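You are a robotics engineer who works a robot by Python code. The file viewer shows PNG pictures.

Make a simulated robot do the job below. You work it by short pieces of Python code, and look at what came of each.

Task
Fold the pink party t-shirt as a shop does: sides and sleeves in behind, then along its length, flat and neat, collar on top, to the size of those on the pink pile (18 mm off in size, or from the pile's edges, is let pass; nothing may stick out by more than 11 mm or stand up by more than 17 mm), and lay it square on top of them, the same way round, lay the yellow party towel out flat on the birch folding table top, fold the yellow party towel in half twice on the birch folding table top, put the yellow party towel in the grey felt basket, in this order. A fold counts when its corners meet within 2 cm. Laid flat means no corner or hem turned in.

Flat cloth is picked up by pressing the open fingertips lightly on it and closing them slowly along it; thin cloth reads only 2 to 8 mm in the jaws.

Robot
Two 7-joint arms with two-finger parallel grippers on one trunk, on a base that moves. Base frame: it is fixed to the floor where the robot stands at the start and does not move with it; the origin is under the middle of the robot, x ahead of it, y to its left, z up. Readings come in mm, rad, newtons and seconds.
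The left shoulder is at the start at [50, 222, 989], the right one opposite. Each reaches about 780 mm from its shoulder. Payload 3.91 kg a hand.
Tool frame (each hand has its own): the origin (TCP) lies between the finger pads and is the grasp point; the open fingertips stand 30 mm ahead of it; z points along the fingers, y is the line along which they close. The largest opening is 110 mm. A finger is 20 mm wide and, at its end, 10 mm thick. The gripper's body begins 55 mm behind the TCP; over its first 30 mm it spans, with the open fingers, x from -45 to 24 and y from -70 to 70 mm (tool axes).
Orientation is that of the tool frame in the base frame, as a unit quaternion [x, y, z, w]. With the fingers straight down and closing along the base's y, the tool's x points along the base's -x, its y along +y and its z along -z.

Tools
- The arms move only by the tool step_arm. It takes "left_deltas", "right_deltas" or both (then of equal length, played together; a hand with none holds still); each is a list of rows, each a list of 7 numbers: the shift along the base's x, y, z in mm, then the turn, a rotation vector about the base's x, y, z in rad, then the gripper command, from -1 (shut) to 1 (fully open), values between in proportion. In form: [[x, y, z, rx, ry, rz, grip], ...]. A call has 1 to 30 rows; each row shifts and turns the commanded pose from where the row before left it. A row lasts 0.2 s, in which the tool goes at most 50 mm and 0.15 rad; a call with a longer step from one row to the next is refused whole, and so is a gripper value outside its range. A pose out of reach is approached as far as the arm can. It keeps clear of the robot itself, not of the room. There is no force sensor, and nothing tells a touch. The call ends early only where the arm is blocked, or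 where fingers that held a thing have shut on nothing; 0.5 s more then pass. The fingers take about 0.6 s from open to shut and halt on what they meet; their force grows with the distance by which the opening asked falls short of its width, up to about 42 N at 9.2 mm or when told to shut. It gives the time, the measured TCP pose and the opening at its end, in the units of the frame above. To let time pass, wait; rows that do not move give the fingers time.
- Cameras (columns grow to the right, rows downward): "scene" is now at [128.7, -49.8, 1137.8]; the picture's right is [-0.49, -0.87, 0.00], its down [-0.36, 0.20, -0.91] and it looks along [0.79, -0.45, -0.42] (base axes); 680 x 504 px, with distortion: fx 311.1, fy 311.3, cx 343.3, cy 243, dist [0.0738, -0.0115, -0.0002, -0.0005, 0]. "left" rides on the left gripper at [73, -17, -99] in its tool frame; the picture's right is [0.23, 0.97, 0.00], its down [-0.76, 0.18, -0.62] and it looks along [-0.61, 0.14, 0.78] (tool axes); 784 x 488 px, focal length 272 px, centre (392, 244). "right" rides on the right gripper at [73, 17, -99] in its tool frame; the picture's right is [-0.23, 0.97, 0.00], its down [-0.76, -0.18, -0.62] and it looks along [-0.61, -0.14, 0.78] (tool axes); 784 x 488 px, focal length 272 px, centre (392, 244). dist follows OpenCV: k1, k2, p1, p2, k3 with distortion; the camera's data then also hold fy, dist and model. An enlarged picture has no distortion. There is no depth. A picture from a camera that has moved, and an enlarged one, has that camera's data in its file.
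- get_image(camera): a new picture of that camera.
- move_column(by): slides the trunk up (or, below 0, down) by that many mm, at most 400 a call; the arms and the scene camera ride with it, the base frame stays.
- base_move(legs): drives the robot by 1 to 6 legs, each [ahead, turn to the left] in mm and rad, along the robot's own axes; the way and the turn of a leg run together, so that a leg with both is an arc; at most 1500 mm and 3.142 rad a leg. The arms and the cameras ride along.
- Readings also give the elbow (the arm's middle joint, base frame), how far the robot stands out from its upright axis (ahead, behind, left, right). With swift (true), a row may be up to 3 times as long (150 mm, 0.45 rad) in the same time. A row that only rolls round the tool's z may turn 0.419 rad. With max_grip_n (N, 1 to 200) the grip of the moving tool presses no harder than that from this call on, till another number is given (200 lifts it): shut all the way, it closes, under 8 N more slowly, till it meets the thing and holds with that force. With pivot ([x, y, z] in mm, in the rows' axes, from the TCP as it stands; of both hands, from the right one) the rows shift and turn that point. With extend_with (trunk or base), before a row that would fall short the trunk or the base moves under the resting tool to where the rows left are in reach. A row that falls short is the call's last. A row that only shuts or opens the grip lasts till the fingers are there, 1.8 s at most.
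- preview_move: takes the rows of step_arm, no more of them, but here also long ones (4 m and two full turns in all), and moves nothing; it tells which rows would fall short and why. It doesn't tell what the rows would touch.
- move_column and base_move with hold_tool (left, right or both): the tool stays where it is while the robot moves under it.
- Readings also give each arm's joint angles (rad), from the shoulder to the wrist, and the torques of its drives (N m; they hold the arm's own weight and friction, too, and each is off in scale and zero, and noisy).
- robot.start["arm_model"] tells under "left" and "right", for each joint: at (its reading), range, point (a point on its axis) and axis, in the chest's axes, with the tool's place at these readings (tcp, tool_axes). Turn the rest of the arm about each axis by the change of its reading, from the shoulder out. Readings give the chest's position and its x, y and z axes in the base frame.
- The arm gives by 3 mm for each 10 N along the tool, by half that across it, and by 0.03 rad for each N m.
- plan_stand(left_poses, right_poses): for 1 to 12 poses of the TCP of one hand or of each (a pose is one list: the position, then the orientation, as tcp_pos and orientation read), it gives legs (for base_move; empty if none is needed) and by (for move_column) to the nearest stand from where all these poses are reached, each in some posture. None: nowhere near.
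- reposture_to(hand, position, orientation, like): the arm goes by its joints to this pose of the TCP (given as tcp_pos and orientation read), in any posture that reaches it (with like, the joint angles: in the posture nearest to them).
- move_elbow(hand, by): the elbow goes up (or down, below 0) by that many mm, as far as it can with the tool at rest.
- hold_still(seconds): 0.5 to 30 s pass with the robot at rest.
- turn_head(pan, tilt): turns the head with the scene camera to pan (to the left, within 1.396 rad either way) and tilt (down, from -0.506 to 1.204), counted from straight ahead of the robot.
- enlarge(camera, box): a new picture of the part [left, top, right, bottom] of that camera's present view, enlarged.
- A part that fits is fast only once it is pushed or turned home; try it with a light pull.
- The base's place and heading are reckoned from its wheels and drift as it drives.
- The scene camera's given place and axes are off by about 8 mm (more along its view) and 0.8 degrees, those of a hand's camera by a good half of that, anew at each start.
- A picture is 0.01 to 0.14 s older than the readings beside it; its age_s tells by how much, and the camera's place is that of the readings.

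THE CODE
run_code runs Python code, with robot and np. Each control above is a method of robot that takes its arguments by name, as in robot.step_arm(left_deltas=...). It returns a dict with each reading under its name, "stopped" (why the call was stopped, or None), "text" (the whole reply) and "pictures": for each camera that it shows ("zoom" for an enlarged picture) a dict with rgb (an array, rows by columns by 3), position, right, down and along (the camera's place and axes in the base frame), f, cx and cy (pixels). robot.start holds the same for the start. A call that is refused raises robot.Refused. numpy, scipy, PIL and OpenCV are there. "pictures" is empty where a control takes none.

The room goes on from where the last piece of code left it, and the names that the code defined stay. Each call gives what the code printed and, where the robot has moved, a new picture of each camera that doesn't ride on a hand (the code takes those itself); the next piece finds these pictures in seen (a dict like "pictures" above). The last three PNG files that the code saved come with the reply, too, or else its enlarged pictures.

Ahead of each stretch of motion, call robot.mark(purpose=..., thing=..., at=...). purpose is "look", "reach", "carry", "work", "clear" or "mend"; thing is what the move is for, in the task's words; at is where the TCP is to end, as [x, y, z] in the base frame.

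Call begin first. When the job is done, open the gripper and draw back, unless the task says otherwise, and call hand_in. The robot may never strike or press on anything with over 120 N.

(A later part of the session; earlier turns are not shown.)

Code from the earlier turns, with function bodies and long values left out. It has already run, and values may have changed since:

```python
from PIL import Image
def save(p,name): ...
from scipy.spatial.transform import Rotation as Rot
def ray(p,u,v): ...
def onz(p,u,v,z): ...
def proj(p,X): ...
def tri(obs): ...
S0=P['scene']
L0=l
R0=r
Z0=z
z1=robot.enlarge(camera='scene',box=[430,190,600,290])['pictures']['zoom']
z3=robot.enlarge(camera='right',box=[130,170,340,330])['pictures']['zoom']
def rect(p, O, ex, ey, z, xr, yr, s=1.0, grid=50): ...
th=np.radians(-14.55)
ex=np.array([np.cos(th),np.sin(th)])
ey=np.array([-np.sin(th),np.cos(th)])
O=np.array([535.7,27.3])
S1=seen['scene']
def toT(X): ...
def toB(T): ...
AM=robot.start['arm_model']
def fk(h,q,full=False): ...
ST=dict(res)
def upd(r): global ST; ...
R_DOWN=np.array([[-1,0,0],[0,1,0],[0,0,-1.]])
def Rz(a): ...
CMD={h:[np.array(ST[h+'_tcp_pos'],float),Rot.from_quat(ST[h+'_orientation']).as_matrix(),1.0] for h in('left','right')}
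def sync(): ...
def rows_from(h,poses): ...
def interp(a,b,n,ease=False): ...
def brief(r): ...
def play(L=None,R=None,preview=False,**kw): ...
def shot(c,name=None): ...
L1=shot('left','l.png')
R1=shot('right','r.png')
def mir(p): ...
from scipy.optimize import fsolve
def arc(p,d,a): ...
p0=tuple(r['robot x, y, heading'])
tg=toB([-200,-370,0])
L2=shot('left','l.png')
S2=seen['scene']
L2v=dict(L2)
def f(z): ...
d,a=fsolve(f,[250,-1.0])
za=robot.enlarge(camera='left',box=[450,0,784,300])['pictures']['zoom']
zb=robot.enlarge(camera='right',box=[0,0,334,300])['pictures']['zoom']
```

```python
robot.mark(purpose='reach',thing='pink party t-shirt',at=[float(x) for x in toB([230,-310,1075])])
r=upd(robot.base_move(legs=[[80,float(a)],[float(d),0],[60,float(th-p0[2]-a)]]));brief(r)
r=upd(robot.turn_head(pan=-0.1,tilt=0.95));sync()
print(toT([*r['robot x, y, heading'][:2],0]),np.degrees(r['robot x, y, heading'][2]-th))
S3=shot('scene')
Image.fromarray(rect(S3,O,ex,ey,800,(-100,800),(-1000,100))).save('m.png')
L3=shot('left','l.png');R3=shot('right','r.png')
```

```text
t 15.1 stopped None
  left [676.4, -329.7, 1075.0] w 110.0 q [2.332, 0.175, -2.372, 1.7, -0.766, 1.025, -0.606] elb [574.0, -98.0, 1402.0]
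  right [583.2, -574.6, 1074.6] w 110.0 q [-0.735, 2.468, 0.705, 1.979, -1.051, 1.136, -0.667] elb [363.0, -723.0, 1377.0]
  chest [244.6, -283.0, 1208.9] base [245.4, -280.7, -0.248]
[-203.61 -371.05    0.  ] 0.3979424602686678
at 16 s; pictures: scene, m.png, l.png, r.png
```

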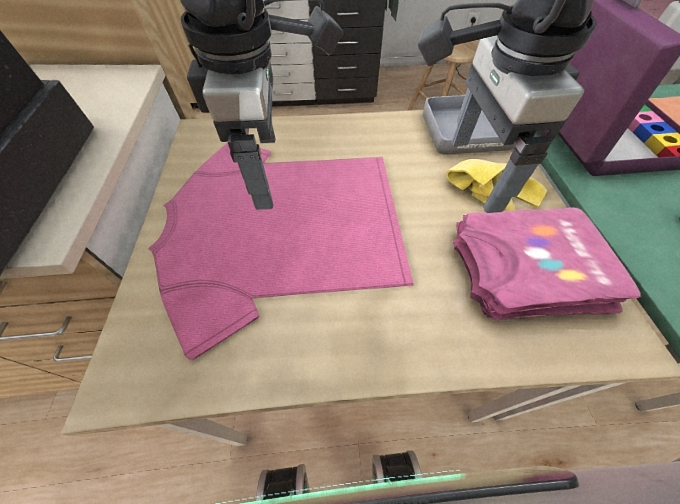

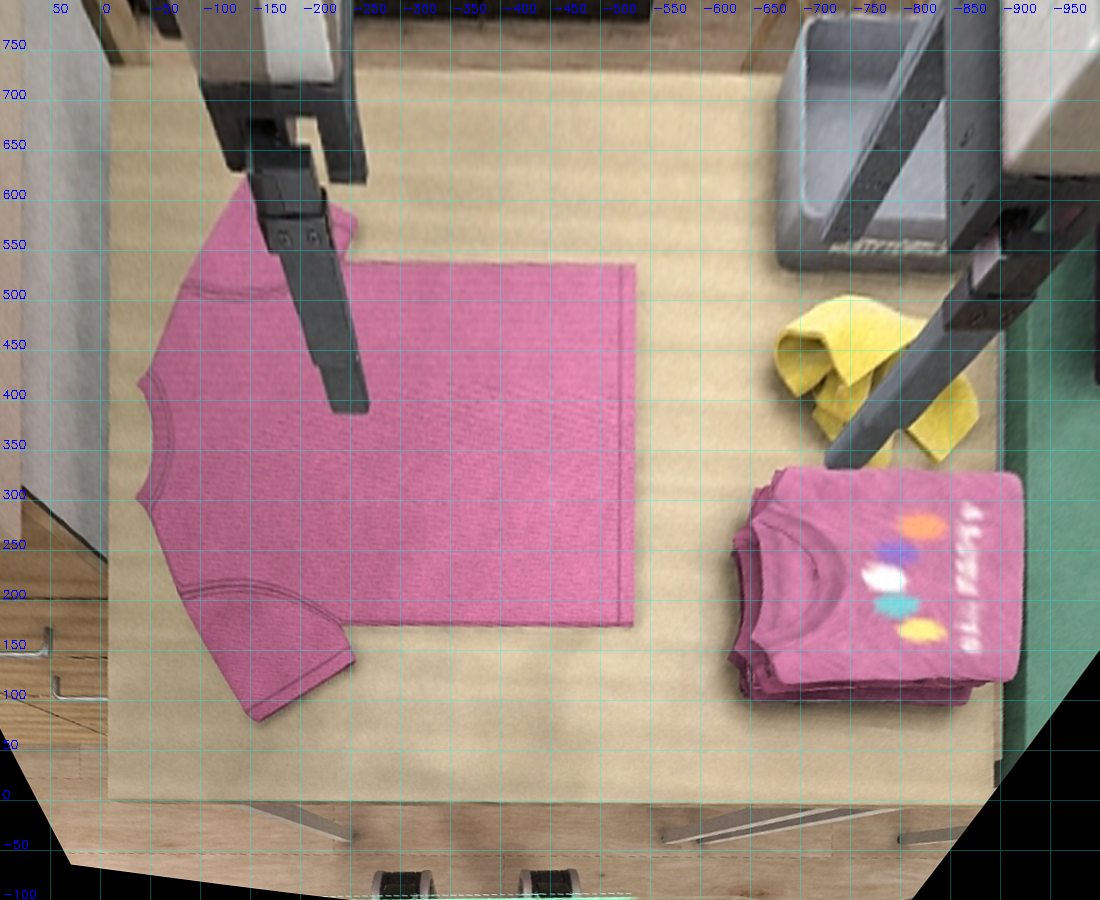

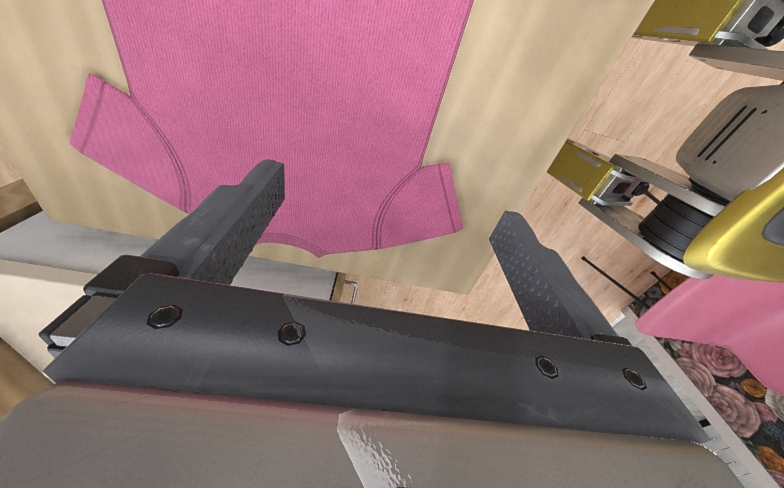

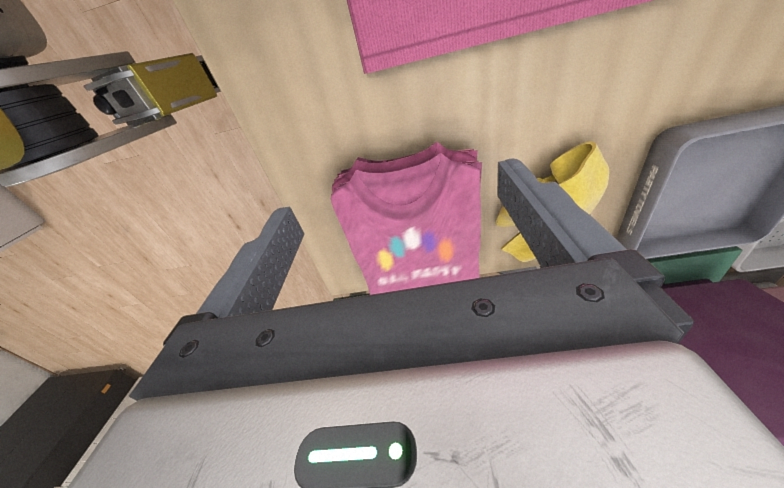

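```python
def big(c,box): return robot.enlarge(camera=c,box=box)['pictures']['zoom']
ZP=big('scene',[440,180,660,343]);ZS=big('scene',[135,130,435,370]);ZRP=big('right',[300,120,560,300]);ZL=big('left',[50,50,490,300]);ZT=big('scene',[410,80,570,220]);ZRT=big('right',[480,100,784,290])
save(ZP,'z1.png');save(ZRP,'z2.png');save(ZL,'z3.png')
print('hem near',*map(lambda t:t,[toT(tri([(S3,413,284),(R3,365,73)])[0]),tri([(S3,413,284),(R3,365,73)])[1]]))
for n,o in dict(tipN=[(S3,190,359),(L3,462,231)],underN=[(S3,259,316),(L3,450,164)],neckN=[(S3,149,249),(L3,320,256)],underF=[(S3,270,150),(L3,90,73)],corner=[(S3,63,433),(L3,470,294)],cornerF=[(S3,181,119),(L3,48,217)]).items():
    X,e=tri(o);print(n,toT(X),e)
```

```text
hem near [ 173.17 -531.45  804.7 ] [0.4, 0.4]
tipN [  75.08 -160.38  815.98] [2.0, 2.0]
underN [ 133.74 -258.96  813.17] [0.4, 0.4]
neckN [296.42 -40.27 805.09] [0.5, 0.5]
underF [ 576.07 -259.48  805.94] [2.2, 2.2]
corner [ -0.53 -19.19 814.43] [1.6, 1.6]
cornerF [751.35  -4.92 788.55] [0.0, 0.0]
at 16 s; pictures: z1.png, z2.png, z3.png
```

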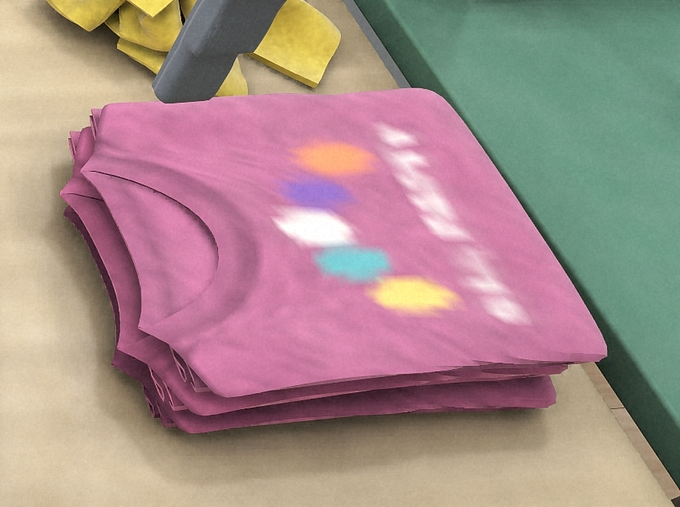

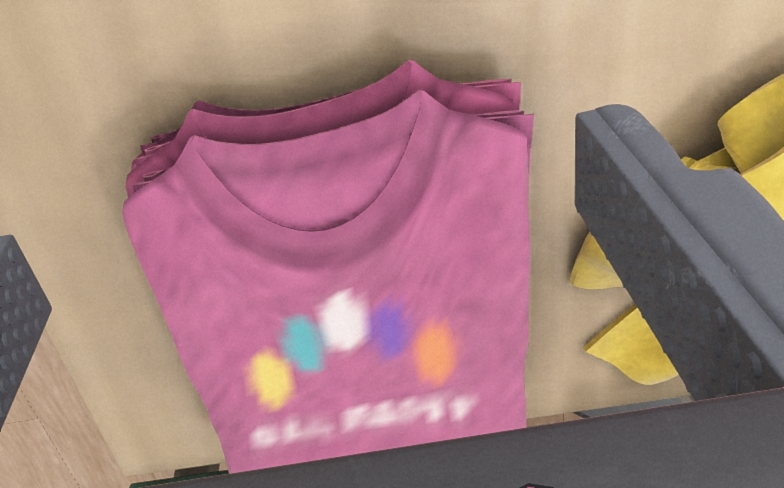

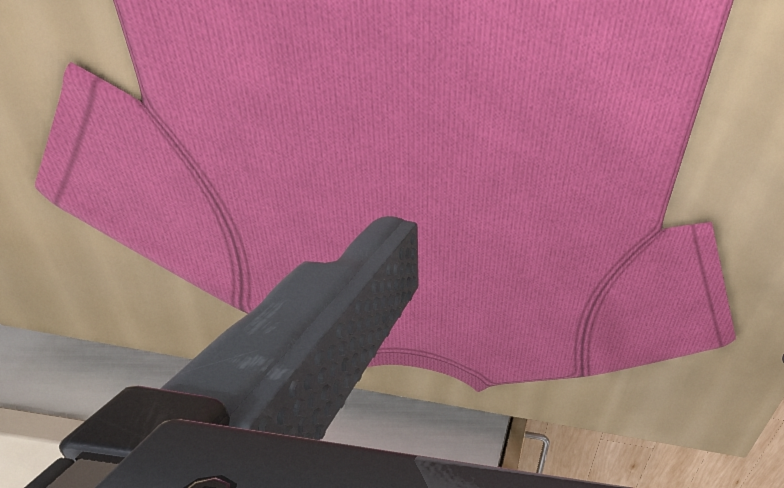

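```python
from scipy.optimize import least_squares
z1o,z3o=z1,z3
# (picture, camera, stand)
PI=dict(S0=(S0,'scene',0),Z0=(Z0,'scene',0),S1=(S1,'scene',0),S2=(S2,'scene',0),z1=(z1o,'scene',0),L0=(L0,'left',0),L1=(L1,'left',0),R0=(R0,'right',0),R1=(R1,'right',0),z3=(z3o,'right',0),
 S3=(S3,'scene',1),ZP=(ZP,'scene',1),L3=(L3,'left',1),ZL=(ZL,'left',1),R3=(R3,'right',1),ZRP=(ZRP,'right',1))
OB=dict(
 corner=(0,[('S0',146,374),('L0',394,160),('R0',673,165),('S1',138,97),('S2',207,197),('L1',309,47),('S3',63,433),('L3',470,294)]),
 cornerF=(0,[('S3',181,119),('Z0',87,111),('L3',48,217)]),
 hemN=(3,[('Z0',590,237),('R0',358,243),('R1',524,267),('S2',431,91),('S3',413,284),('R3',365,73)]),
 hemF=(3,[('Z0',466,122),('L0',20,279),('R1',714,270),('S3',383,157)]),
 underN=(3,[('Z0',320,295),('L0',191,166),('R0',501,228),('R1',567,103),('S1',310,9),('S2',319,123),('S3',259,316),('ZL',711,222)]),
 tipN=(3,[('Z0',200,360),('S1',248,43),('S2',278,152),('S3',190,359),('ZL',737,338)]),
 neckN=(3,[('Z0',67,243),('L0',309,285),('S2',210,90),('S3',149,249),('ZL',479,391)]),
 underF=(3,[('Z0',266,128),('S2',285,9),('S3',270,150),('ZL',72,62)]),
 tipF=(3,[('Z0',195,121),('ZL',35,187)]),
 pitN=(3,[('Z0',298,278),('R1',600,91),('S3',253,297),('ZL',662,228),('L3',422,168)]),
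 pneckN=(None,[('z1',205,277),('ZP',139,327),('ZRP',192,134)]),
 pneckF=(None,[('z1',91,203),('ZP',81,172),('ZRP',421,90),('z3',618,350)]),
 yel=(None,[('z1',438,233),('ZP',415,294),('ZRP',270,379),('z3',328,232)]),
 teal=(None,[('z1',374,223),('ZP',353,262),('ZRP',303,342)]),
 white=(None,[('z1',320,208),('ZP',315,228),('ZRP',344,321)]),
 orange=(None,[('z1',316,176),('ZP',335,158),('ZRP',435,352)]),
 pcornN=(None,[('z1',632,249),('ZP',608,356),('z3',144,167)]),
 pshN=(None,[('z1',304,300),('ZP',222,397),('ZRP',123,210)]),
)
CAL={c:np.zeros(6) for c in('scene','left','right')}
def corr(p,c,cal=None):
    k=(cal or CAL)[c];A=np.stack([p['right'],p['down'],p['along']],1).astype(float)
    q=dict(p);q['position']=np.array(p['position'])+A@k[:3];B=A@Rot.from_rotvec(k[3:]).as_matrix()
    q['right'],q['down'],q['along']=B.T;return q
names=list(OB)
def unpack(x): return {c:x[6*i:6*i+6] for i,c in enumerate(('scene','left','right'))},x[18:21],x[21],x[22:].reshape(-1,3)
def resid(x,show=False):
    cal,b,zt,X=unpack(x);o=[]
    PC={n:corr(p,c,cal) for n,(p,c,s) in PI.items()}
    for n,Xi in zip(names,X):
        dz,obs=OB[n]
        if dz is not None:o.append((Xi[2]-zt-dz)/1.0)
        for pn,u,v in obs:
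            Y=Xi if PI[pn][2]==1 else Rz(b[2])@Xi+[b[0],b[1],0]
            e=(proj(PC[pn],Y)[0]-[u,v])/(0.8*max(1,PC[pn]['f']/500));o+=list(e)
            if show and np.abs(e).max()>2:print(n,pn,e)
    for c,s in(('scene',1),('left',.55),('right',.55)): o+=list(cal[c][:3]/(5*s))+list(cal[c][3:]/(0.008*s))
    o+=list(b/[10,10,0.015]);return np.array(o)
X0=[tri([(PI[pn][0],u,v) for pn,u,v in OB[n][1]])[0] for n in names]
sol=least_squares(resid,np.concatenate([np.zeros(21),[800],np.ravel(X0)]),loss='soft_l1',x_scale='jac')
cal,b,zt,X=unpack(sol.x);resid(sol.x,True)
np.set_printoptions(precision=4);print(cal,b,zt);np.set_printoptions(precision=1)
print('sd zt',np.sqrt(np.linalg.inv(sol.jac.T@sol.jac)[21,21]))
for n,Xi in zip(names,X):print(n,toT(Xi))
```

```text
corner L3 [-2.71 -0.57]
cornerF L3 [-0.03  2.4 ]
underN R0 [-2.05  4.52]
tipN ZL [-3.54  2.18]
underF S3 [1.67 2.3 ]
tipF Z0 [-2.25 -0.47]
pitN L3 [-0.28 -2.65]
white z1 [3.03 0.13]
pshN z1 [ 2.63 -0.14]
{'scene': array([-1.3646, -0.4888, -5.2122, -0.0018,  0.0022,  0.0014]), 'left': array([-1.8936, -1.0418,  5.7111,  0.002 , -0.0022, -0.0016]), 'right': array([ 0.1774,  1.8737,  0.3331, -0.0012,  0.0001, -0.0023])} [ 2.3197 -0.5721  0.0097] 798.738267666844
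sd zt 2.3039311337145776
corner [ -0.2  -4.7 798.3]
cornerF [737.6 -11.7 798.3]
hemN [ 171.9 -533.5  801.6]
hemF [ 534.2 -538.5  801.6]
underN [ 136.4 -255.7  802.1]
tipN [  75.3 -154.6  801.9]
neckN [300.1 -35.  801.4]
underF [ 576.1 -259.6  802.3]
tipF [ 638.9 -162.6  801.9]
pitN [ 171.8 -242.2  802.1]
pneckN [ 137.5 -626.8  847.6]
pneckF [ 243.7 -629.3  846.8]
yel [ 139.  -777.1  854.9]
teal [ 163.1 -755.6  853.1]
white [ 188.  -745.5  853. ]
orange [ 234.7 -779.5  852.4]
pcornN [  96.1 -861.4  853. ]
pshN [  93.8 -654.2  851.3]
at 16 s; pictures: none, as the robot has not moved
```

```python
CAL.update(cal)
np.set_printoptions(precision=2)
ZT0=799.0
def shot(c,name=None):
    p=corr(robot.get_image(camera=c)['pictures'][c],c)
    if name: save(p,name)
    return p
def big(c,box,name=None):
    p=corr(robot.enlarge(camera=c,box=box)['pictures']['zoom'],c)
    if name: save(p,name)
    return p
S3c=corr(S3,'scene')
O=onz(S3c,63,433,ZT0)[:2];e2=onz(S3c,660,378,ZT0)[:2]
dv=(O-e2)/np.linalg.norm(O-e2);th=np.arctan2(dv[1],dv[0])-np.pi/2;ex=np.array([np.cos(th),np.sin(th)]);ey=dv
print(O,np.degrees(th),np.degrees(ST['robot x, y, heading'][2]),toT([*ST['robot x, y, heading'][:2],0]))
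def top(p,z,xr,yr,s=1.0,name='m.png',grid=50):
    im=rect(p,O,ex,ey,z,xr,yr,s,grid);Image.fromarray(im).save(name);return im
ZA=big('scene',[110,100,450,400])
top(ZA,802,(0,700),(-600,20),1.5,'m.png')
a1=top(corr(ZP,'scene'),852,(50,350),(-900,-580),2.5,'m2.png')
a2=top(corr(ZRP,'right'),852,(50,350),(-900,-580),2.5,'m3.png')
```

```text
[533.86  21.57] -15.176884131462621 -14.152057539731334 [-199.27 -367.25    0.  ]
at 16 s; pictures: m.png, m2.png, m3.png
```

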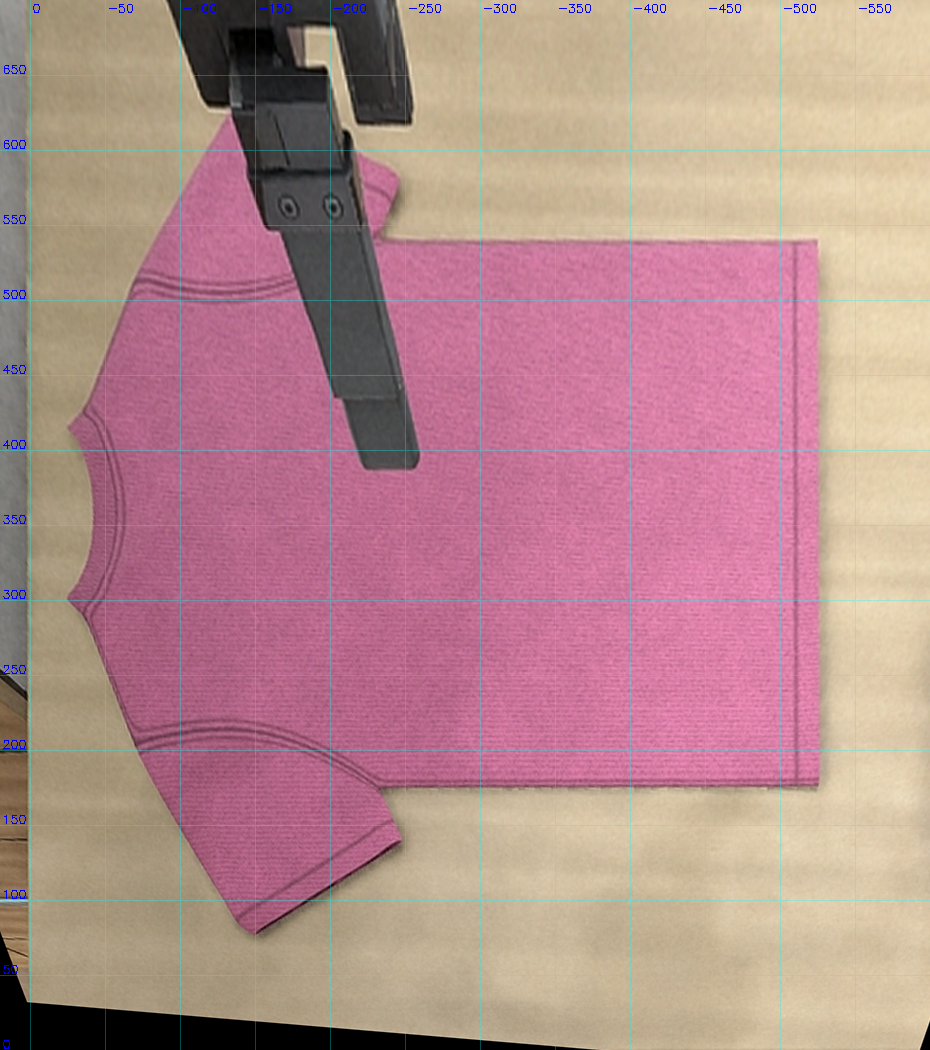

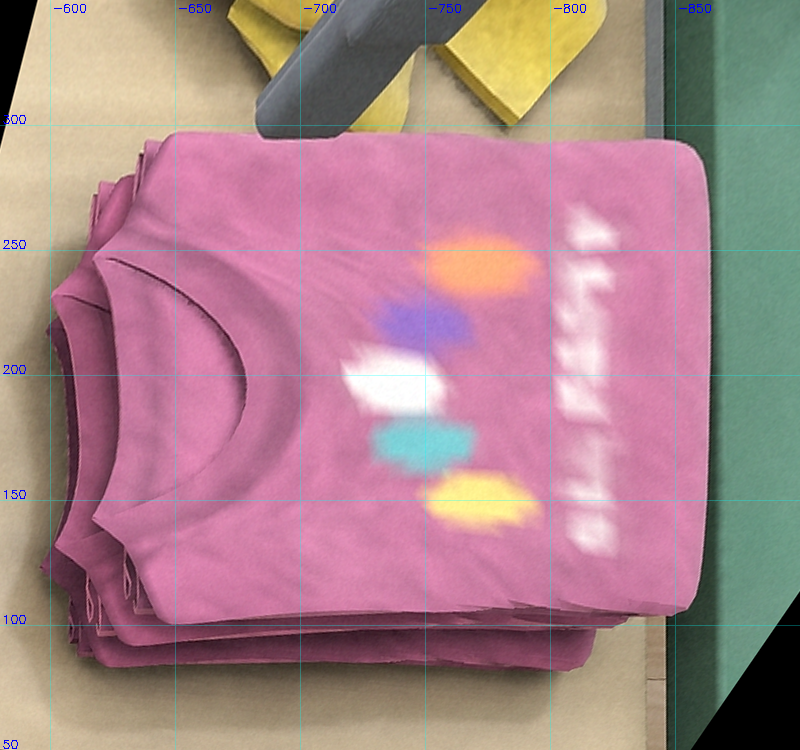

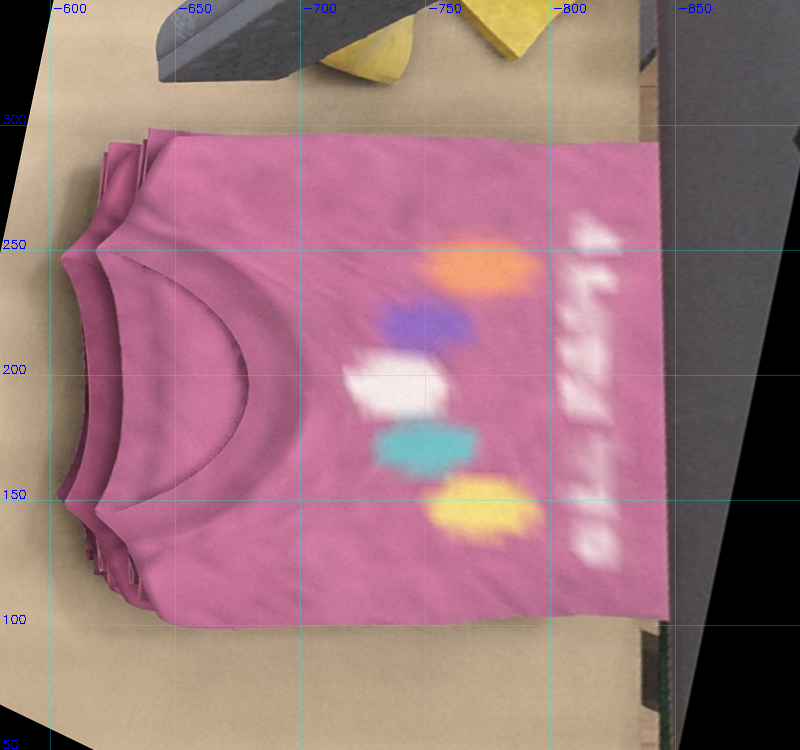

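```python
def G(w): return 2*w/110-1
def pose(u,v,z,yaw,w,tu=0,tv=0):
    # z: fingertip height. yaw deg about the table frame. tu: fingers point toward +u by that many deg; tv: toward +v
    R=Rz(th)@Rot.from_rotvec([np.radians(tv),-np.radians(tu),0]).as_matrix()@Rz(np.radians(yaw))@R_DOWN
    return (toB([u,v,z])-30*R[:,2],R,G(w))
def tip(h,r=None):
    r=r or ST;R=Rot.from_quat(r[h+'_orientation']).as_matrix();return toT(np.array(r[h+'_tcp_pos'])+30*R[:,2])
def path(h,keys):
    o=[];a=CMD[h]
    for k in keys:
        b,n=k[0],k[1];o+=interp(a,b,n,ease=len(k)>2);a=b
    return o
def fl(x): return [float(v) for v in x]
print(pose(0,0,800,90,40,tu=30)[1][:,2],pose(0,0,800,90,40,tv=30)[1][:,2],tip('left'),tip('right'))
SL=(121,-172);HM=(203,-510)
Lp=path('left',[(pose(SL[0],SL[1],850,90,40),7,1),(pose(SL[0],SL[1],812,90,40),3)])
Rp=path('right',[(pose(HM[0],HM[1],850,-90,38),7,1),(pose(HM[0],HM[1],812,-90,38),3)])
Lx=Lp+[pose(-10,-172,815,90,0),pose(60,-172,920,90,0),pose(150,-172,910,90,0,tu=-25),pose(225,-172,815,90,0,tu=-40)]
Rx=Rp+[pose(70,-510,815,-90,0),pose(95,-510,840,-90,0),pose(120,-510,840,-90,0,tu=-25),pose(145,-510,815,-90,0,tu=-45)]
play(Lx,Rx,preview=True);
```

```text
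[ 0.48 -0.13 -0.87] [ 0.13  0.48 -0.87] [ 229.57 -301.51 1045.1 ] [ 203.47 -562.72 1044.6 ]
right hand would fall short: row 5, 6, 7, 8, 9, 10, 11, 12, 13, 14 (row 5: joint 1, 2 at its end (1 is at the shoulder); short by 15.0 mm and 0.0 rad; another posture of the arm reaches the last pose; with extend_with the robot looks for a place from which the rows are in reach)
at 16 s; pictures: scene
```

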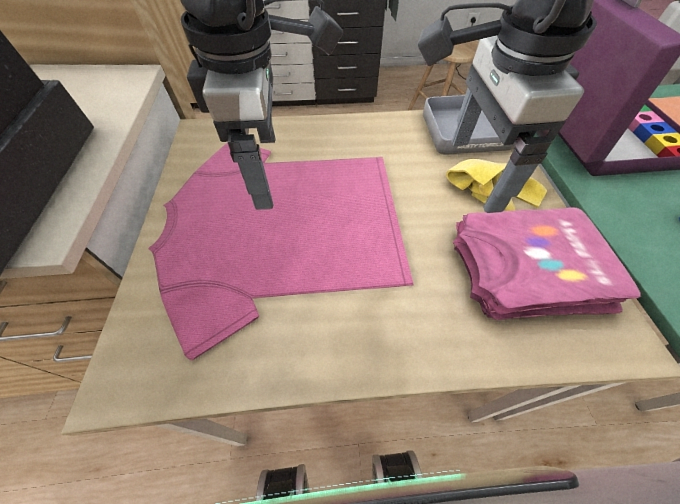

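```python
LIM=np.array(AM['left']['range'])
def chest(r=None):
    r=r or ST;return np.array(r['chest position'],float),np.array(r['chest axes'],float).T
def stand(u,v,hd,z): return toB([u,v,z]),Rz(th+np.radians(hd))
def ik(h,P_,q0,ch=None,it=150,center=0.3):
    c,A=ch or chest();p=A.T@(P_[0]-c);R=A.T@P_[1];q=np.array(q0,float)
    mid=LIM.mean(1);half=(LIM[:,1]-LIM[:,0])/2
    for k in range(it):
        t,Rt,pts,axs=fk(h,q,True)
        e=np.r_[(p-t)/300,Rot.from_matrix(R@Rt.T).as_rotvec()]
        J=np.vstack([np.cross(axs,t-pts).T/300,axs.T])
        Jp=J.T@np.linalg.inv(J@J.T+1e-4*np.eye(6))
        g=-((q-mid)/half)**7*center*(k<it-8)
        dq=Jp@e+(np.eye(7)-Jp@J)@g
        dq*=min(1,0.25/np.abs(dq).max());q=np.clip(q+dq,LIM[:,0],LIM[:,1])
        if np.abs(dq).max()<1e-3:break
    t,Rt,pts,axs=fk(h,q,True)
    return q,np.linalg.norm(p-t),np.linalg.norm(Rot.from_matrix(R@Rt.T).as_rotvec()),pts[3]
def chain(h,Ps,q0,ch=None,it=60):
    q=q0
    for P_ in Ps:
        q,e1,e2,el=ik(h,P_,q,ch,it);print(h[0],np.round(toT(P_[0])),np.round(q,2),'err',round(e1,1),round(e2,2),'margin',round(np.min(np.minimum(q-LIM[:,0],LIM[:,1]-q)),2),'elb',np.round(el))
    return q
chain('left',Lx[6:],ST['left_joint angles'])
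chain('right',Rx[6:],[1.4,0.8,-1.6,1.5,-1.2,1.2,-0.2]);
```

```text
l [ 121. -172.  880.] [ 1.24  0.95 -1.73  2.17 -1.98  1.34 -0.31] err 0.0 0.0 margin 0.34 elb [227. 453. -64.]
l [ 121. -172.  867.] [ 1.17  0.95 -1.69  2.15 -2.02  1.34 -0.32] err 0.0 0.0 margin 0.37 elb [224. 452. -77.]
l [ 121. -172.  855.] [ 1.13  0.94 -1.68  2.12 -2.05  1.32 -0.33] err 0.0 0.0 margin 0.39 elb [223. 450. -84.]
l [ 121. -172.  842.] [ 1.09  0.93 -1.68  2.09 -2.08  1.3  -0.33] err 0.0 0.0 margin 0.42 elb [222. 448. -91.]
l [ -10. -172.  845.] [ 0.81  1.08 -1.7   2.48 -2.44  1.4  -0.08] err 0.0 0.0 margin 0.03 elb [ 163.  475. -111.]
l [  60. -172.  950.] [ 1.35  1.07 -1.67  2.49 -1.87  1.48 -0.15] err 0.0 0.0 margin 0.02 elb [205. 474. -37.]
l [ 163. -172.  937.] [ 1.5   0.75 -1.81  1.73 -1.31  1.55 -0.64] err 0.0 0.0 margin 0.45 elb [279. 412. -20.]
l [ 244. -172.  838.] [ 1.25  0.25 -1.87  0.66 -1.2   1.75 -1.2 ] err 0.0 0.0 margin 0.26 elb [327. 277. -97.]
r [ 203. -510.  880.] [ 1.31  0.7  -1.72  1.85 -1.86  1.33 -0.35] err 0.0 0.0 margin 0.66 elb [ 281. -400.  -64.]
r [ 203. -510.  867.] [ 1.28  0.7  -1.72  1.83 -1.88  1.31 -0.36] err 0.0 0.0 margin 0.68 elb [ 280. -398.  -72.]
r [ 203. -510.  855.] [ 1.25  0.69 -1.71  1.81 -1.91  1.3  -0.37] err 0.0 0.0 margin 0.7 elb [ 279. -396.  -80.]
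r [ 203. -510.  842.] [ 1.21  0.68 -1.71  1.78 -1.93  1.28 -0.37] err 0.0 0.0 margin 0.73 elb [ 278. -393.  -88.]
r [  70. -510.  845.] [ 1.09  0.81 -1.78  2.25 -2.19  1.37 -0.01] err 0.0 0.0 margin 0.26 elb [ 243. -424. -105.]
r [  95. -510.  870.] [ 1.17  0.81 -1.73  2.23 -2.08  1.4  -0.07] err 0.0 0.0 margin 0.28 elb [ 250. -425.  -89.]
r [ 133. -510.  867.] [ 1.26  0.67 -1.74  1.76 -1.49  1.46 -0.48] err 0.0 0.0 margin 0.55 elb [ 283. -391.  -79.]
r [ 166. -510.  836.] [ 1.24  0.4  -1.87  1.16 -1.14  1.64 -0.85] err 0.0 0.0 margin 0.37 elb [ 314. -321.  -97.]
at 16 s; pictures: none, as the robot has not moved
```

```python
robot.mark(purpose='reach',thing='pink party t-shirt',at=fl(pose(SL[0],SL[1],900,90,40)[0]))
play(path('left',[(pose(SL[0],SL[1],900,90,40),7,1)]),None)
def repost(h,P_,like):
    r=upd(robot.reposture_to(hand=h,position=fl(P_[0]),orientation=fl(Rot.from_matrix(P_[1]).as_quat()),like=fl(like)))
    CMD[h][0]=np.array(P_[0]);CMD[h][1]=P_[1];brief(r);return r
PR=pose(HM[0],HM[1],930,-90,110)
qR=ik('right',PR,[1.4,0.8,-1.6,1.5,-1.2,1.2,-0.2])[0];print(qR)
robot.mark(purpose='reach',thing='pink party t-shirt',at=fl(PR[0]))
repost('right',PR,qR)
L4=shot('left','l.png');R4=shot('right','r.png')
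```

```text
err left [-0.41 -0.19  0.5 ] [-0.  0.  0.]
t 18.2 stopped None
  left [605.2, -176.3, 930.5] w 40.0 q [1.803, 0.887, -2.185, 2.25, -1.733, 1.141, -0.232] elb [593.0, 85.0, 1243.0]
  right [582.9, -574.9, 1074.6] w 110.0 q [-0.731, 2.466, 0.707, 1.979, -1.049, 1.138, -0.668] elb [362.0, -723.0, 1377.0]
  chest [244.5, -283.3, 1207.8] base [245.4, -280.7, -0.247]
[ 1.55  0.73 -1.75  1.95 -1.65  1.4  -0.33]
t 23.0 stopped None
  left [605.3, -176.0, 930.5] w 40.0 q [1.799, 0.885, -2.187, 2.248, -1.737, 1.14, -0.232] elb [593.0, 85.0, 1243.0]
  right [596.5, -524.2, 959.9] w 110.0 q [1.522, 0.738, -1.712, 1.944, -1.667, 1.419, -0.339] elb [419.0, -748.0, 1195.0]
  chest [244.5, -283.2, 1209.1] base [245.4, -280.7, -0.247]
at 23 s; pictures: scene, l.png, r.png
```

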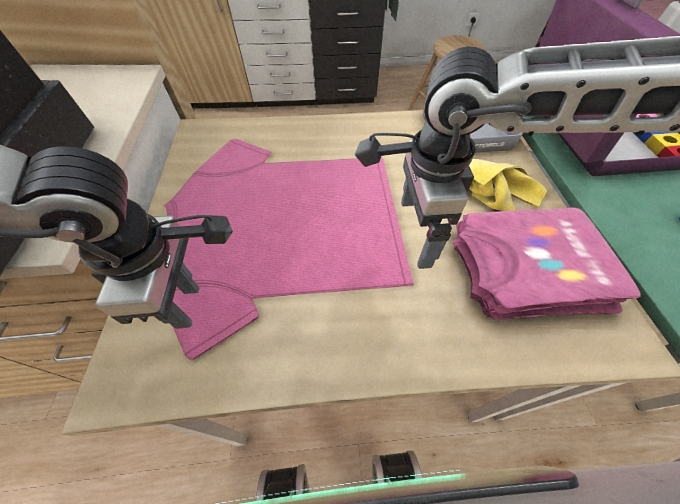

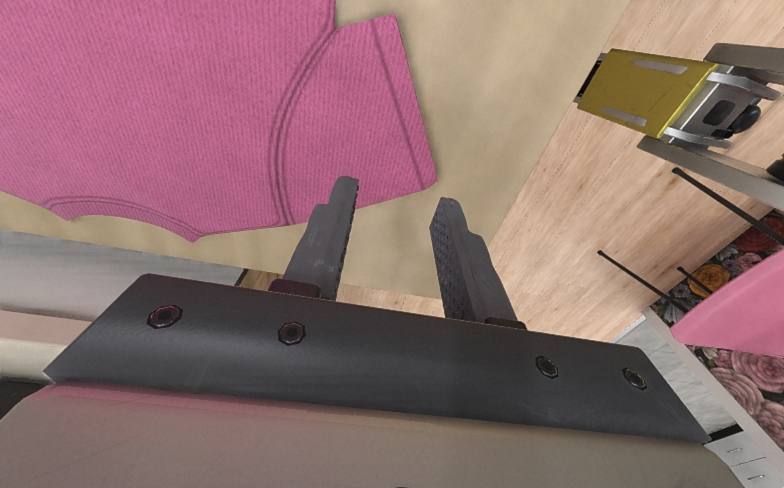

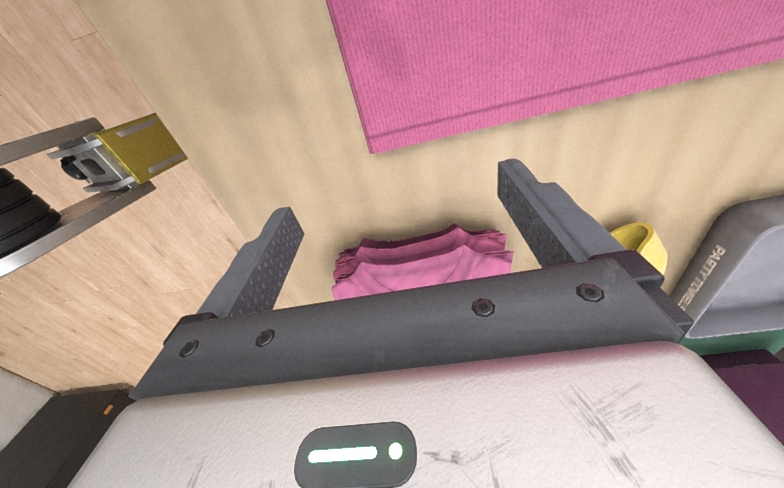

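```python
def T(p,u,v,z=802): return toT(onz(p,u,v,z))
print('tip',T(L4,438,181),'under',T(L4,394,13),'pit',T(L4,334,28),'neck',T(L4,193,242),'hem',T(R4,371,153))
ZTow=big('scene',[440,130,580,235],'z1.png')
SL=(120,-170);HM=(202,-510)
Lp=path('left',[(pose(SL[0],SL[1],885,90,40),2),(pose(SL[0],SL[1],806,90,40),5,1)])
Rp=path('right',[(pose(HM[0],HM[1],806,-90,38),7,1)])
robot.mark(purpose='reach',thing='pink party t-shirt',at=fl(Lp[-1][0]))
r=play(Lp,Rp);print(tip('left'),tip('right'),r['left_joint torques'],r['right_joint torques'])
big('left',[250,100,550,300],'l.png');big('right',[250,100,550,300],'r.png');
```

```text
tip [  77.37 -148.97  802.  ] under [ 141.37 -249.62  802.  ] pit [ 176.98 -233.72  802.  ] neck [301.74 -25.97 802.  ] hem [ 178.23 -525.31  802.  ]
 err left [-0.17 -0.09 -0.5 ] [0. 0. 0.]
 err right [-0.4  -0.18 -0.6 ] [0. 0. 0.]
t 24.7 stopped None
  left [605.0, -174.0, 835.5] w 40.0 q [1.51, 0.817, -2.203, 2.084, -1.986, 1.018, -0.185] elb [605.0, 68.0, 1184.0]
  right [594.9, -523.7, 835.4] w 38.0 q [1.297, 0.66, -1.843, 1.775, -1.89, 1.194, -0.349] elb [427.0, -731.0, 1137.0]
  chest [244.5, -283.1, 1208.7] base [245.4, -280.7, -0.247]
[ 119.77 -170.14  805.5 ] [ 201.61 -510.24  805.4 ] [9.78, 1.09, 4.85, 1.59, 0.05, -0.12, 0.02] [11.64, 1.03, 5.09, 0.91, 0.24, -0.13, 0.1]
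at 25 s; pictures: scene, z1.png, l.png, r.png
```

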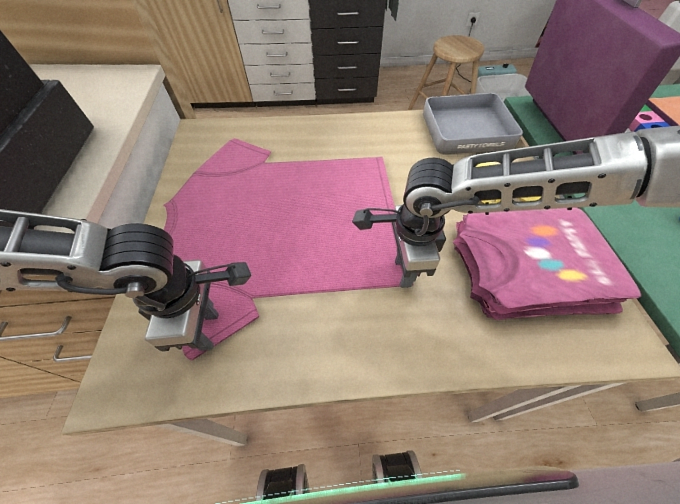

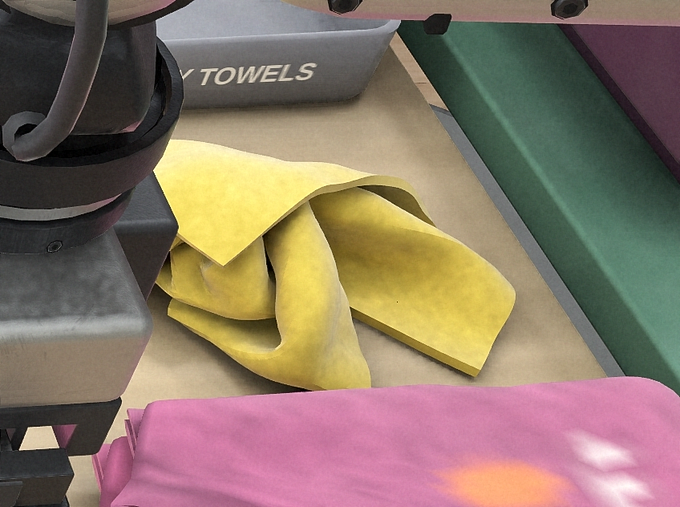

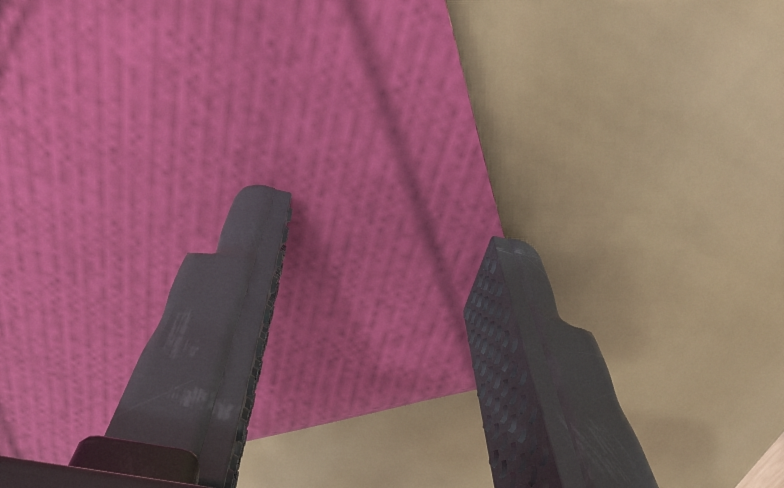

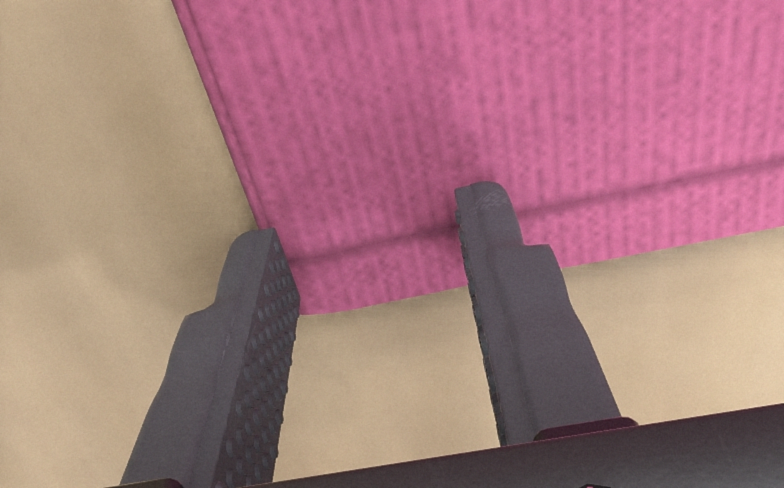

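```python
def tq(r=None):
    r=r or ST;print('  tips',tip('left',r),tip('right',r),'\n  tq',r['left_joint torques'],r['right_joint torques'])
r=play([pose(*SL,802,90,40),pose(*SL,799,90,40)],[pose(*HM,802,-90,38),pose(*HM,799,-90,38)]);tq()
```

```text
err left [-0.47 -0.19  3.3 ] [-0.  0.  0.]
 err right [ 0.1  -0.38  3.3 ] [ 0. -0. -0.]
t 25.4 stopped None
  left [604.7, -174.1, 832.3] w 40.0 q [1.497, 0.813, -2.204, 2.073, -1.993, 1.011, -0.185] elb [606.0, 67.0, 1181.0]
  right [595.4, -523.9, 832.3] w 37.8 q [1.29, 0.656, -1.845, 1.765, -1.897, 1.187, -0.349] elb [427.0, -730.0, 1135.0]
  chest [243.5, -282.9, 1209.0] base [245.4, -280.7, -0.247]
  tips [ 119.6  -170.39  802.3 ] [ 202.32 -510.28  802.3 ] 
  tq [7.87, 0.3, 3.49, 0.96, 0.3, -0.33, -0.04] [8.08, -0.19, 3.02, 0.09, -0.09, -0.53, 0.13]
at 25 s; pictures: scene
```

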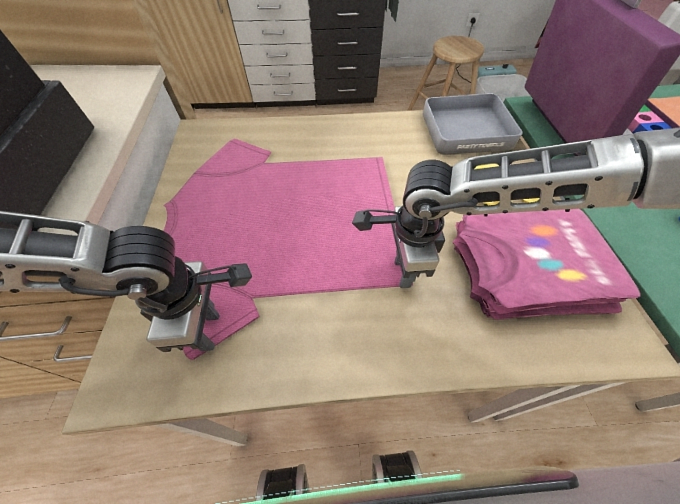

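```python
robot.mark(purpose='work',thing='pink party t-shirt',at=fl(pose(*SL,812,90,0)[0]))
Lp=path('left',[(pose(*SL,800,90,0),7),(pose(*SL,801,90,0),2),(pose(SL[0]-3,SL[1],815,90,0),2)])
Rp=path('right',[(pose(*HM,800,-90,0),7),(pose(*HM,801,-90,0),2),(pose(HM[0]-3,HM[1],815,-90,0),2)])
r=play(Lp,Rp);tq()
big('left',[200,50,600,300],'l.png');big('right',[200,50,600,300],'r.png');big('scene',[110,110,470,400],'z1.png');
```

```text
err left [0.42 0.43 0.4 ] [-0. -0.  0.]
 err right [-0.01  0.24 -0.7 ] [-0. -0.  0.]
t 34.0 stopped None
  left [602.7, -172.7, 845.4] w 3.0 q [1.51, 0.848, -2.171, 2.117, -1.983, 1.052, -0.195] elb [601.0, 75.0, 1184.0]
  right [592.4, -522.5, 844.3] w 3.5 q [1.311, 0.672, -1.834, 1.808, -1.89, 1.215, -0.335] elb [425.0, -733.0, 1140.0]
  chest [244.5, -283.1, 1208.3] base [245.4, -280.7, -0.247]
  tips [ 117.34 -169.51  815.4 ] [ 199.02 -509.76  814.3 ] 
  tq [9.59, 1.08, 4.82, 1.5, 0.23, 0.05, -0.06] [11.25, 0.77, 4.87, 1.13, 0.17, -0.03, 0.12]
at 34 s; pictures: scene, l.png, r.png, z1.png
```

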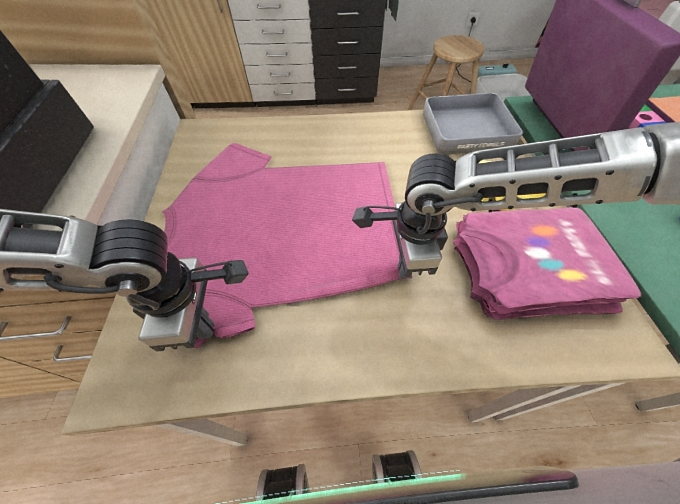

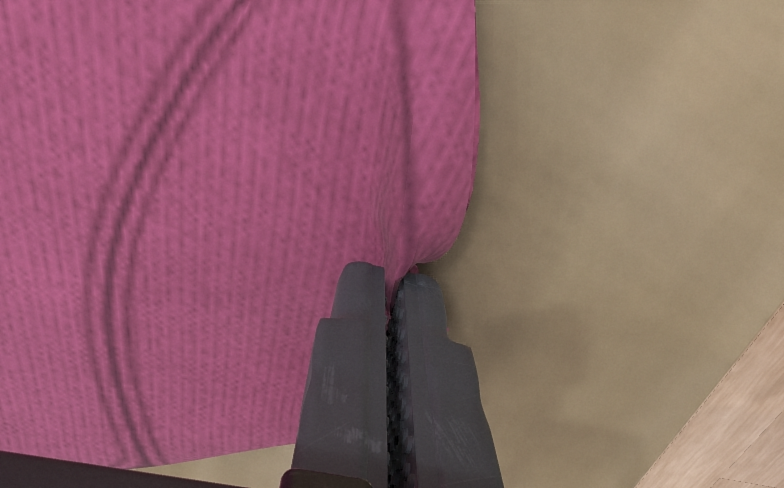

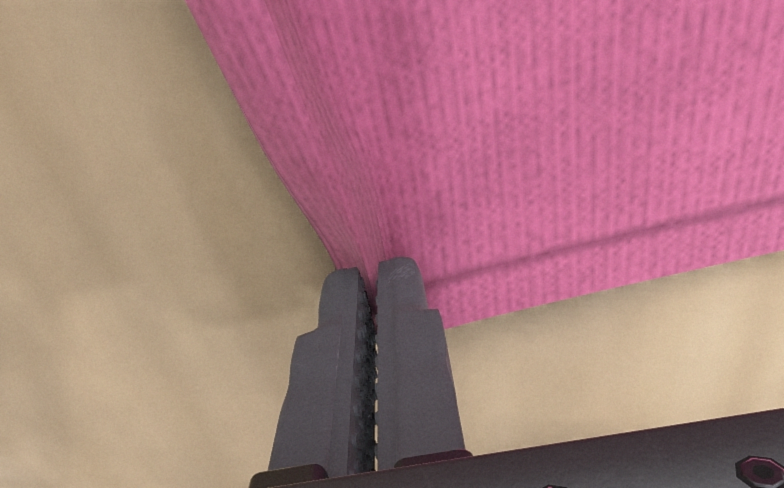

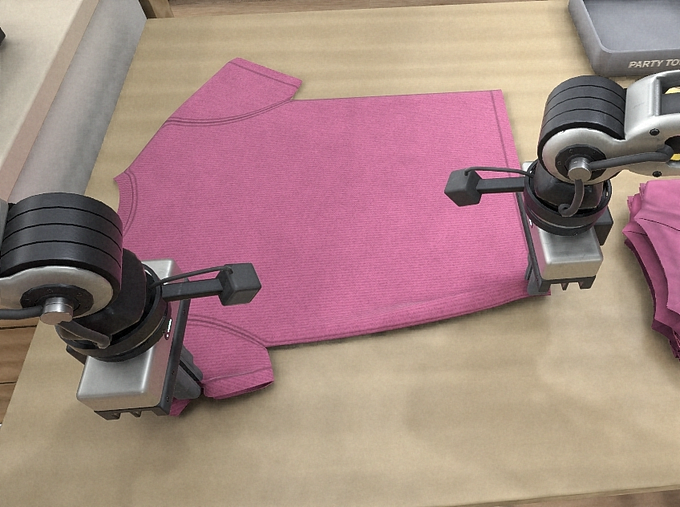

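```python
Lp=path('left',[(pose(2,SL[1],812,90,0),9,1)])
Rp=path('right',[(pose(84,HM[1],812,-90,0),9,1)])
play(Lp,Rp,preview=True)
robot.mark(purpose='work',thing='pink party t-shirt',at=fl(Lp[-1][0]))
r=play(Lp,Rp);tq()
ZA=big('scene',[60,130,470,480],'z1.png');top(ZA,802,(-50,600),(-600,20),1.5,'m.png');
```

```text
every row is in reach
 err left [-0.49  0.02  0.3 ] [-0. -0.  0.]
 err right [-0.42 -0.17 -0.5 ] [0. 0. 0.]
t 36.3 stopped None
  left [490.8, -143.0, 842.3] w 3.0 q [1.3, 0.976, -2.203, 2.45, -2.377, 1.199, 0.098] elb [571.0, 109.0, 1150.0]
  right [481.0, -492.8, 841.5] w 3.5 q [1.22, 0.778, -1.909, 2.199, -2.138, 1.274, -0.003] elb [394.0, -751.0, 1126.0]
  chest [244.5, -283.2, 1209.5] base [245.4, -280.7, -0.247]
  tips [   1.57 -170.14  812.3 ] [  83.6  -510.24  811.5 ] 
  tq [6.19, 1.93, 3.23, 2.91, 0.16, 0.08, -0.03] [8.58, 0.56, 4.04, 2.43, 0.25, 0.01, 0.18]
at 36 s; pictures: scene, z1.png, m.png
```

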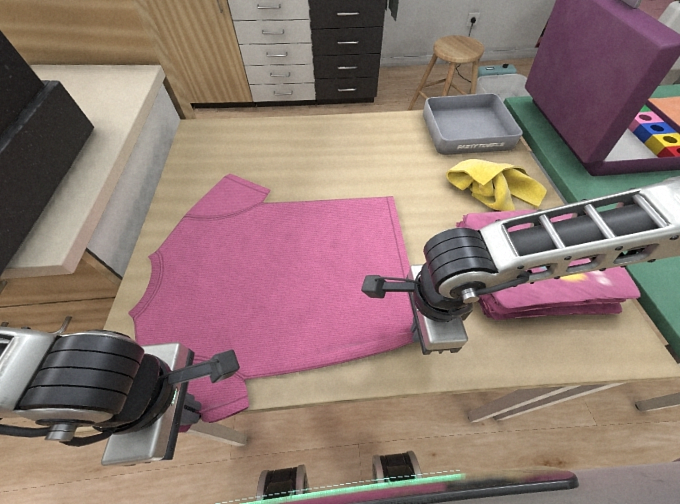

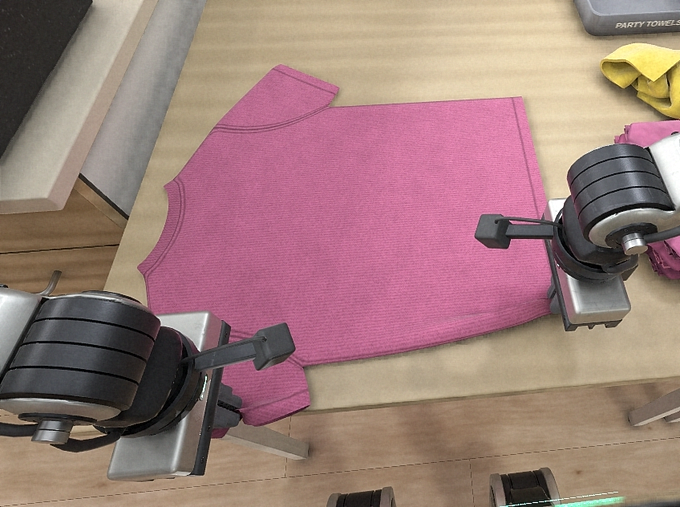

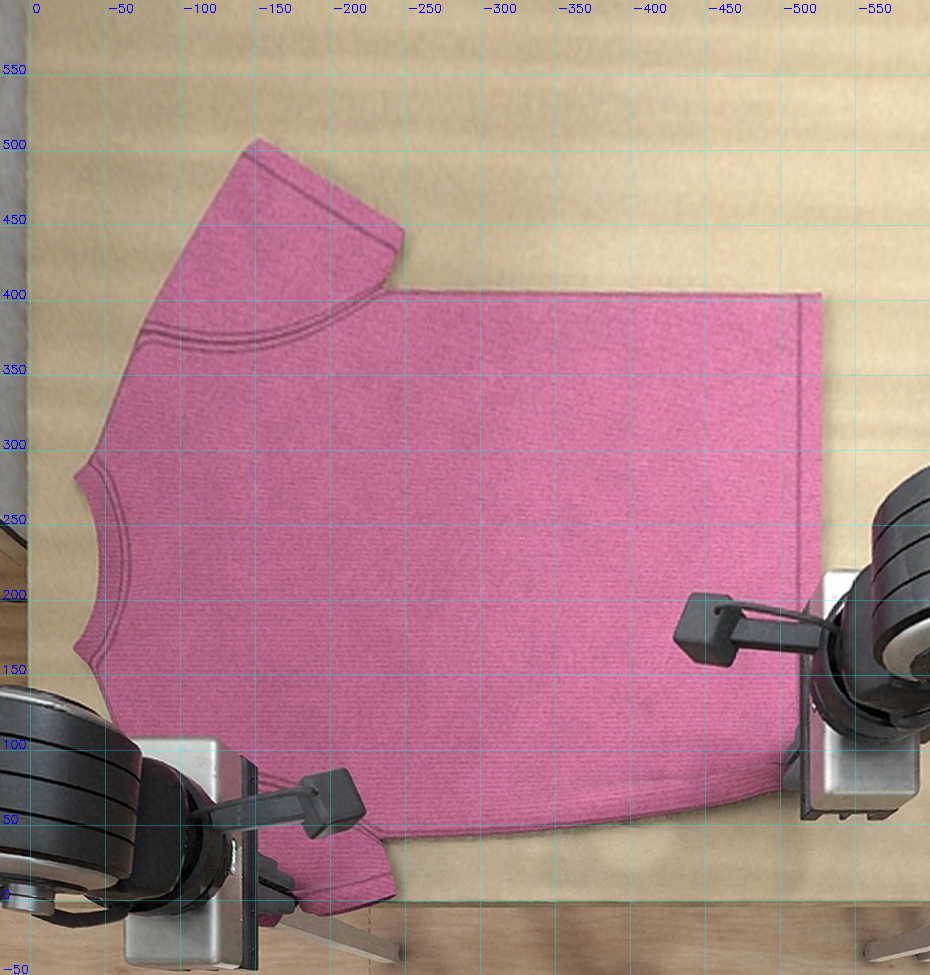

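```python
def foldarc(u0,u1,v0,v1,z0,z1,H,yaw,t0,t1,n):
    o=[]
    for i in range(1,n+1):
        s=i/n;s=0.6*s+0.4*(3*s*s-2*s**3);ph=np.pi*s;c=(1-np.cos(ph))/2
        o.append(pose(u0+(u1-u0)*c,v0+(v1-v0)*c,z0+(z1-z0)*c+H*np.sin(ph),yaw,0,tu=t0+(t1-t0)*s))
    return o
Lp=foldarc(2,243,-170,-170,812,817,92,90,0,-38,18)
Rp=foldarc(84,162,-510,-510,812,815,28,-90,0,-45,18)
pv=play(Lp,Rp,preview=True)
if 'every row' in pv['text']:
    robot.mark(purpose='work',thing='pink party t-shirt',at=fl(Lp[-1][0]))
    r=play(Lp,Rp);tq()
    ZA=big('scene',[90,140,450,420],'z1.png');top(ZA,806,(0,550),(-600,20),1.5,'m.png');shot('right','r.png')
```

```text
every row is in reach
 err left [-0.61 -0.15 -0.04] [-0. -0. -0.]
 err right [ 0.23 -0.4  -0.01] [ 0. -0. -0.]
t 40.4 stopped None
  left [741.1, -211.1, 840.6] w 3.0 q [1.269, 0.194, -1.915, 0.541, -1.171, 1.742, -1.265] elb [629.0, -111.0, 1115.0]
  right [577.4, -519.0, 836.2] w 3.5 q [1.197, 0.368, -1.777, 1.045, -1.199, 1.709, -0.894] elb [473.0, -661.0, 1102.0]
  chest [244.4, -283.1, 1209.0] base [245.4, -280.7, -0.247]
  tips [ 242.49 -170.28  816.93] [ 162.33 -510.21  814.98] 
  tq [15.32, 1.71, 2.67, -1.09, 0.25, 0.51, 0.0] [13.37, 0.74, 3.52, 0.81, 0.48, 0.34, 0.13]
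at 40 s; pictures: scene, z1.png, m.png, r.png
```

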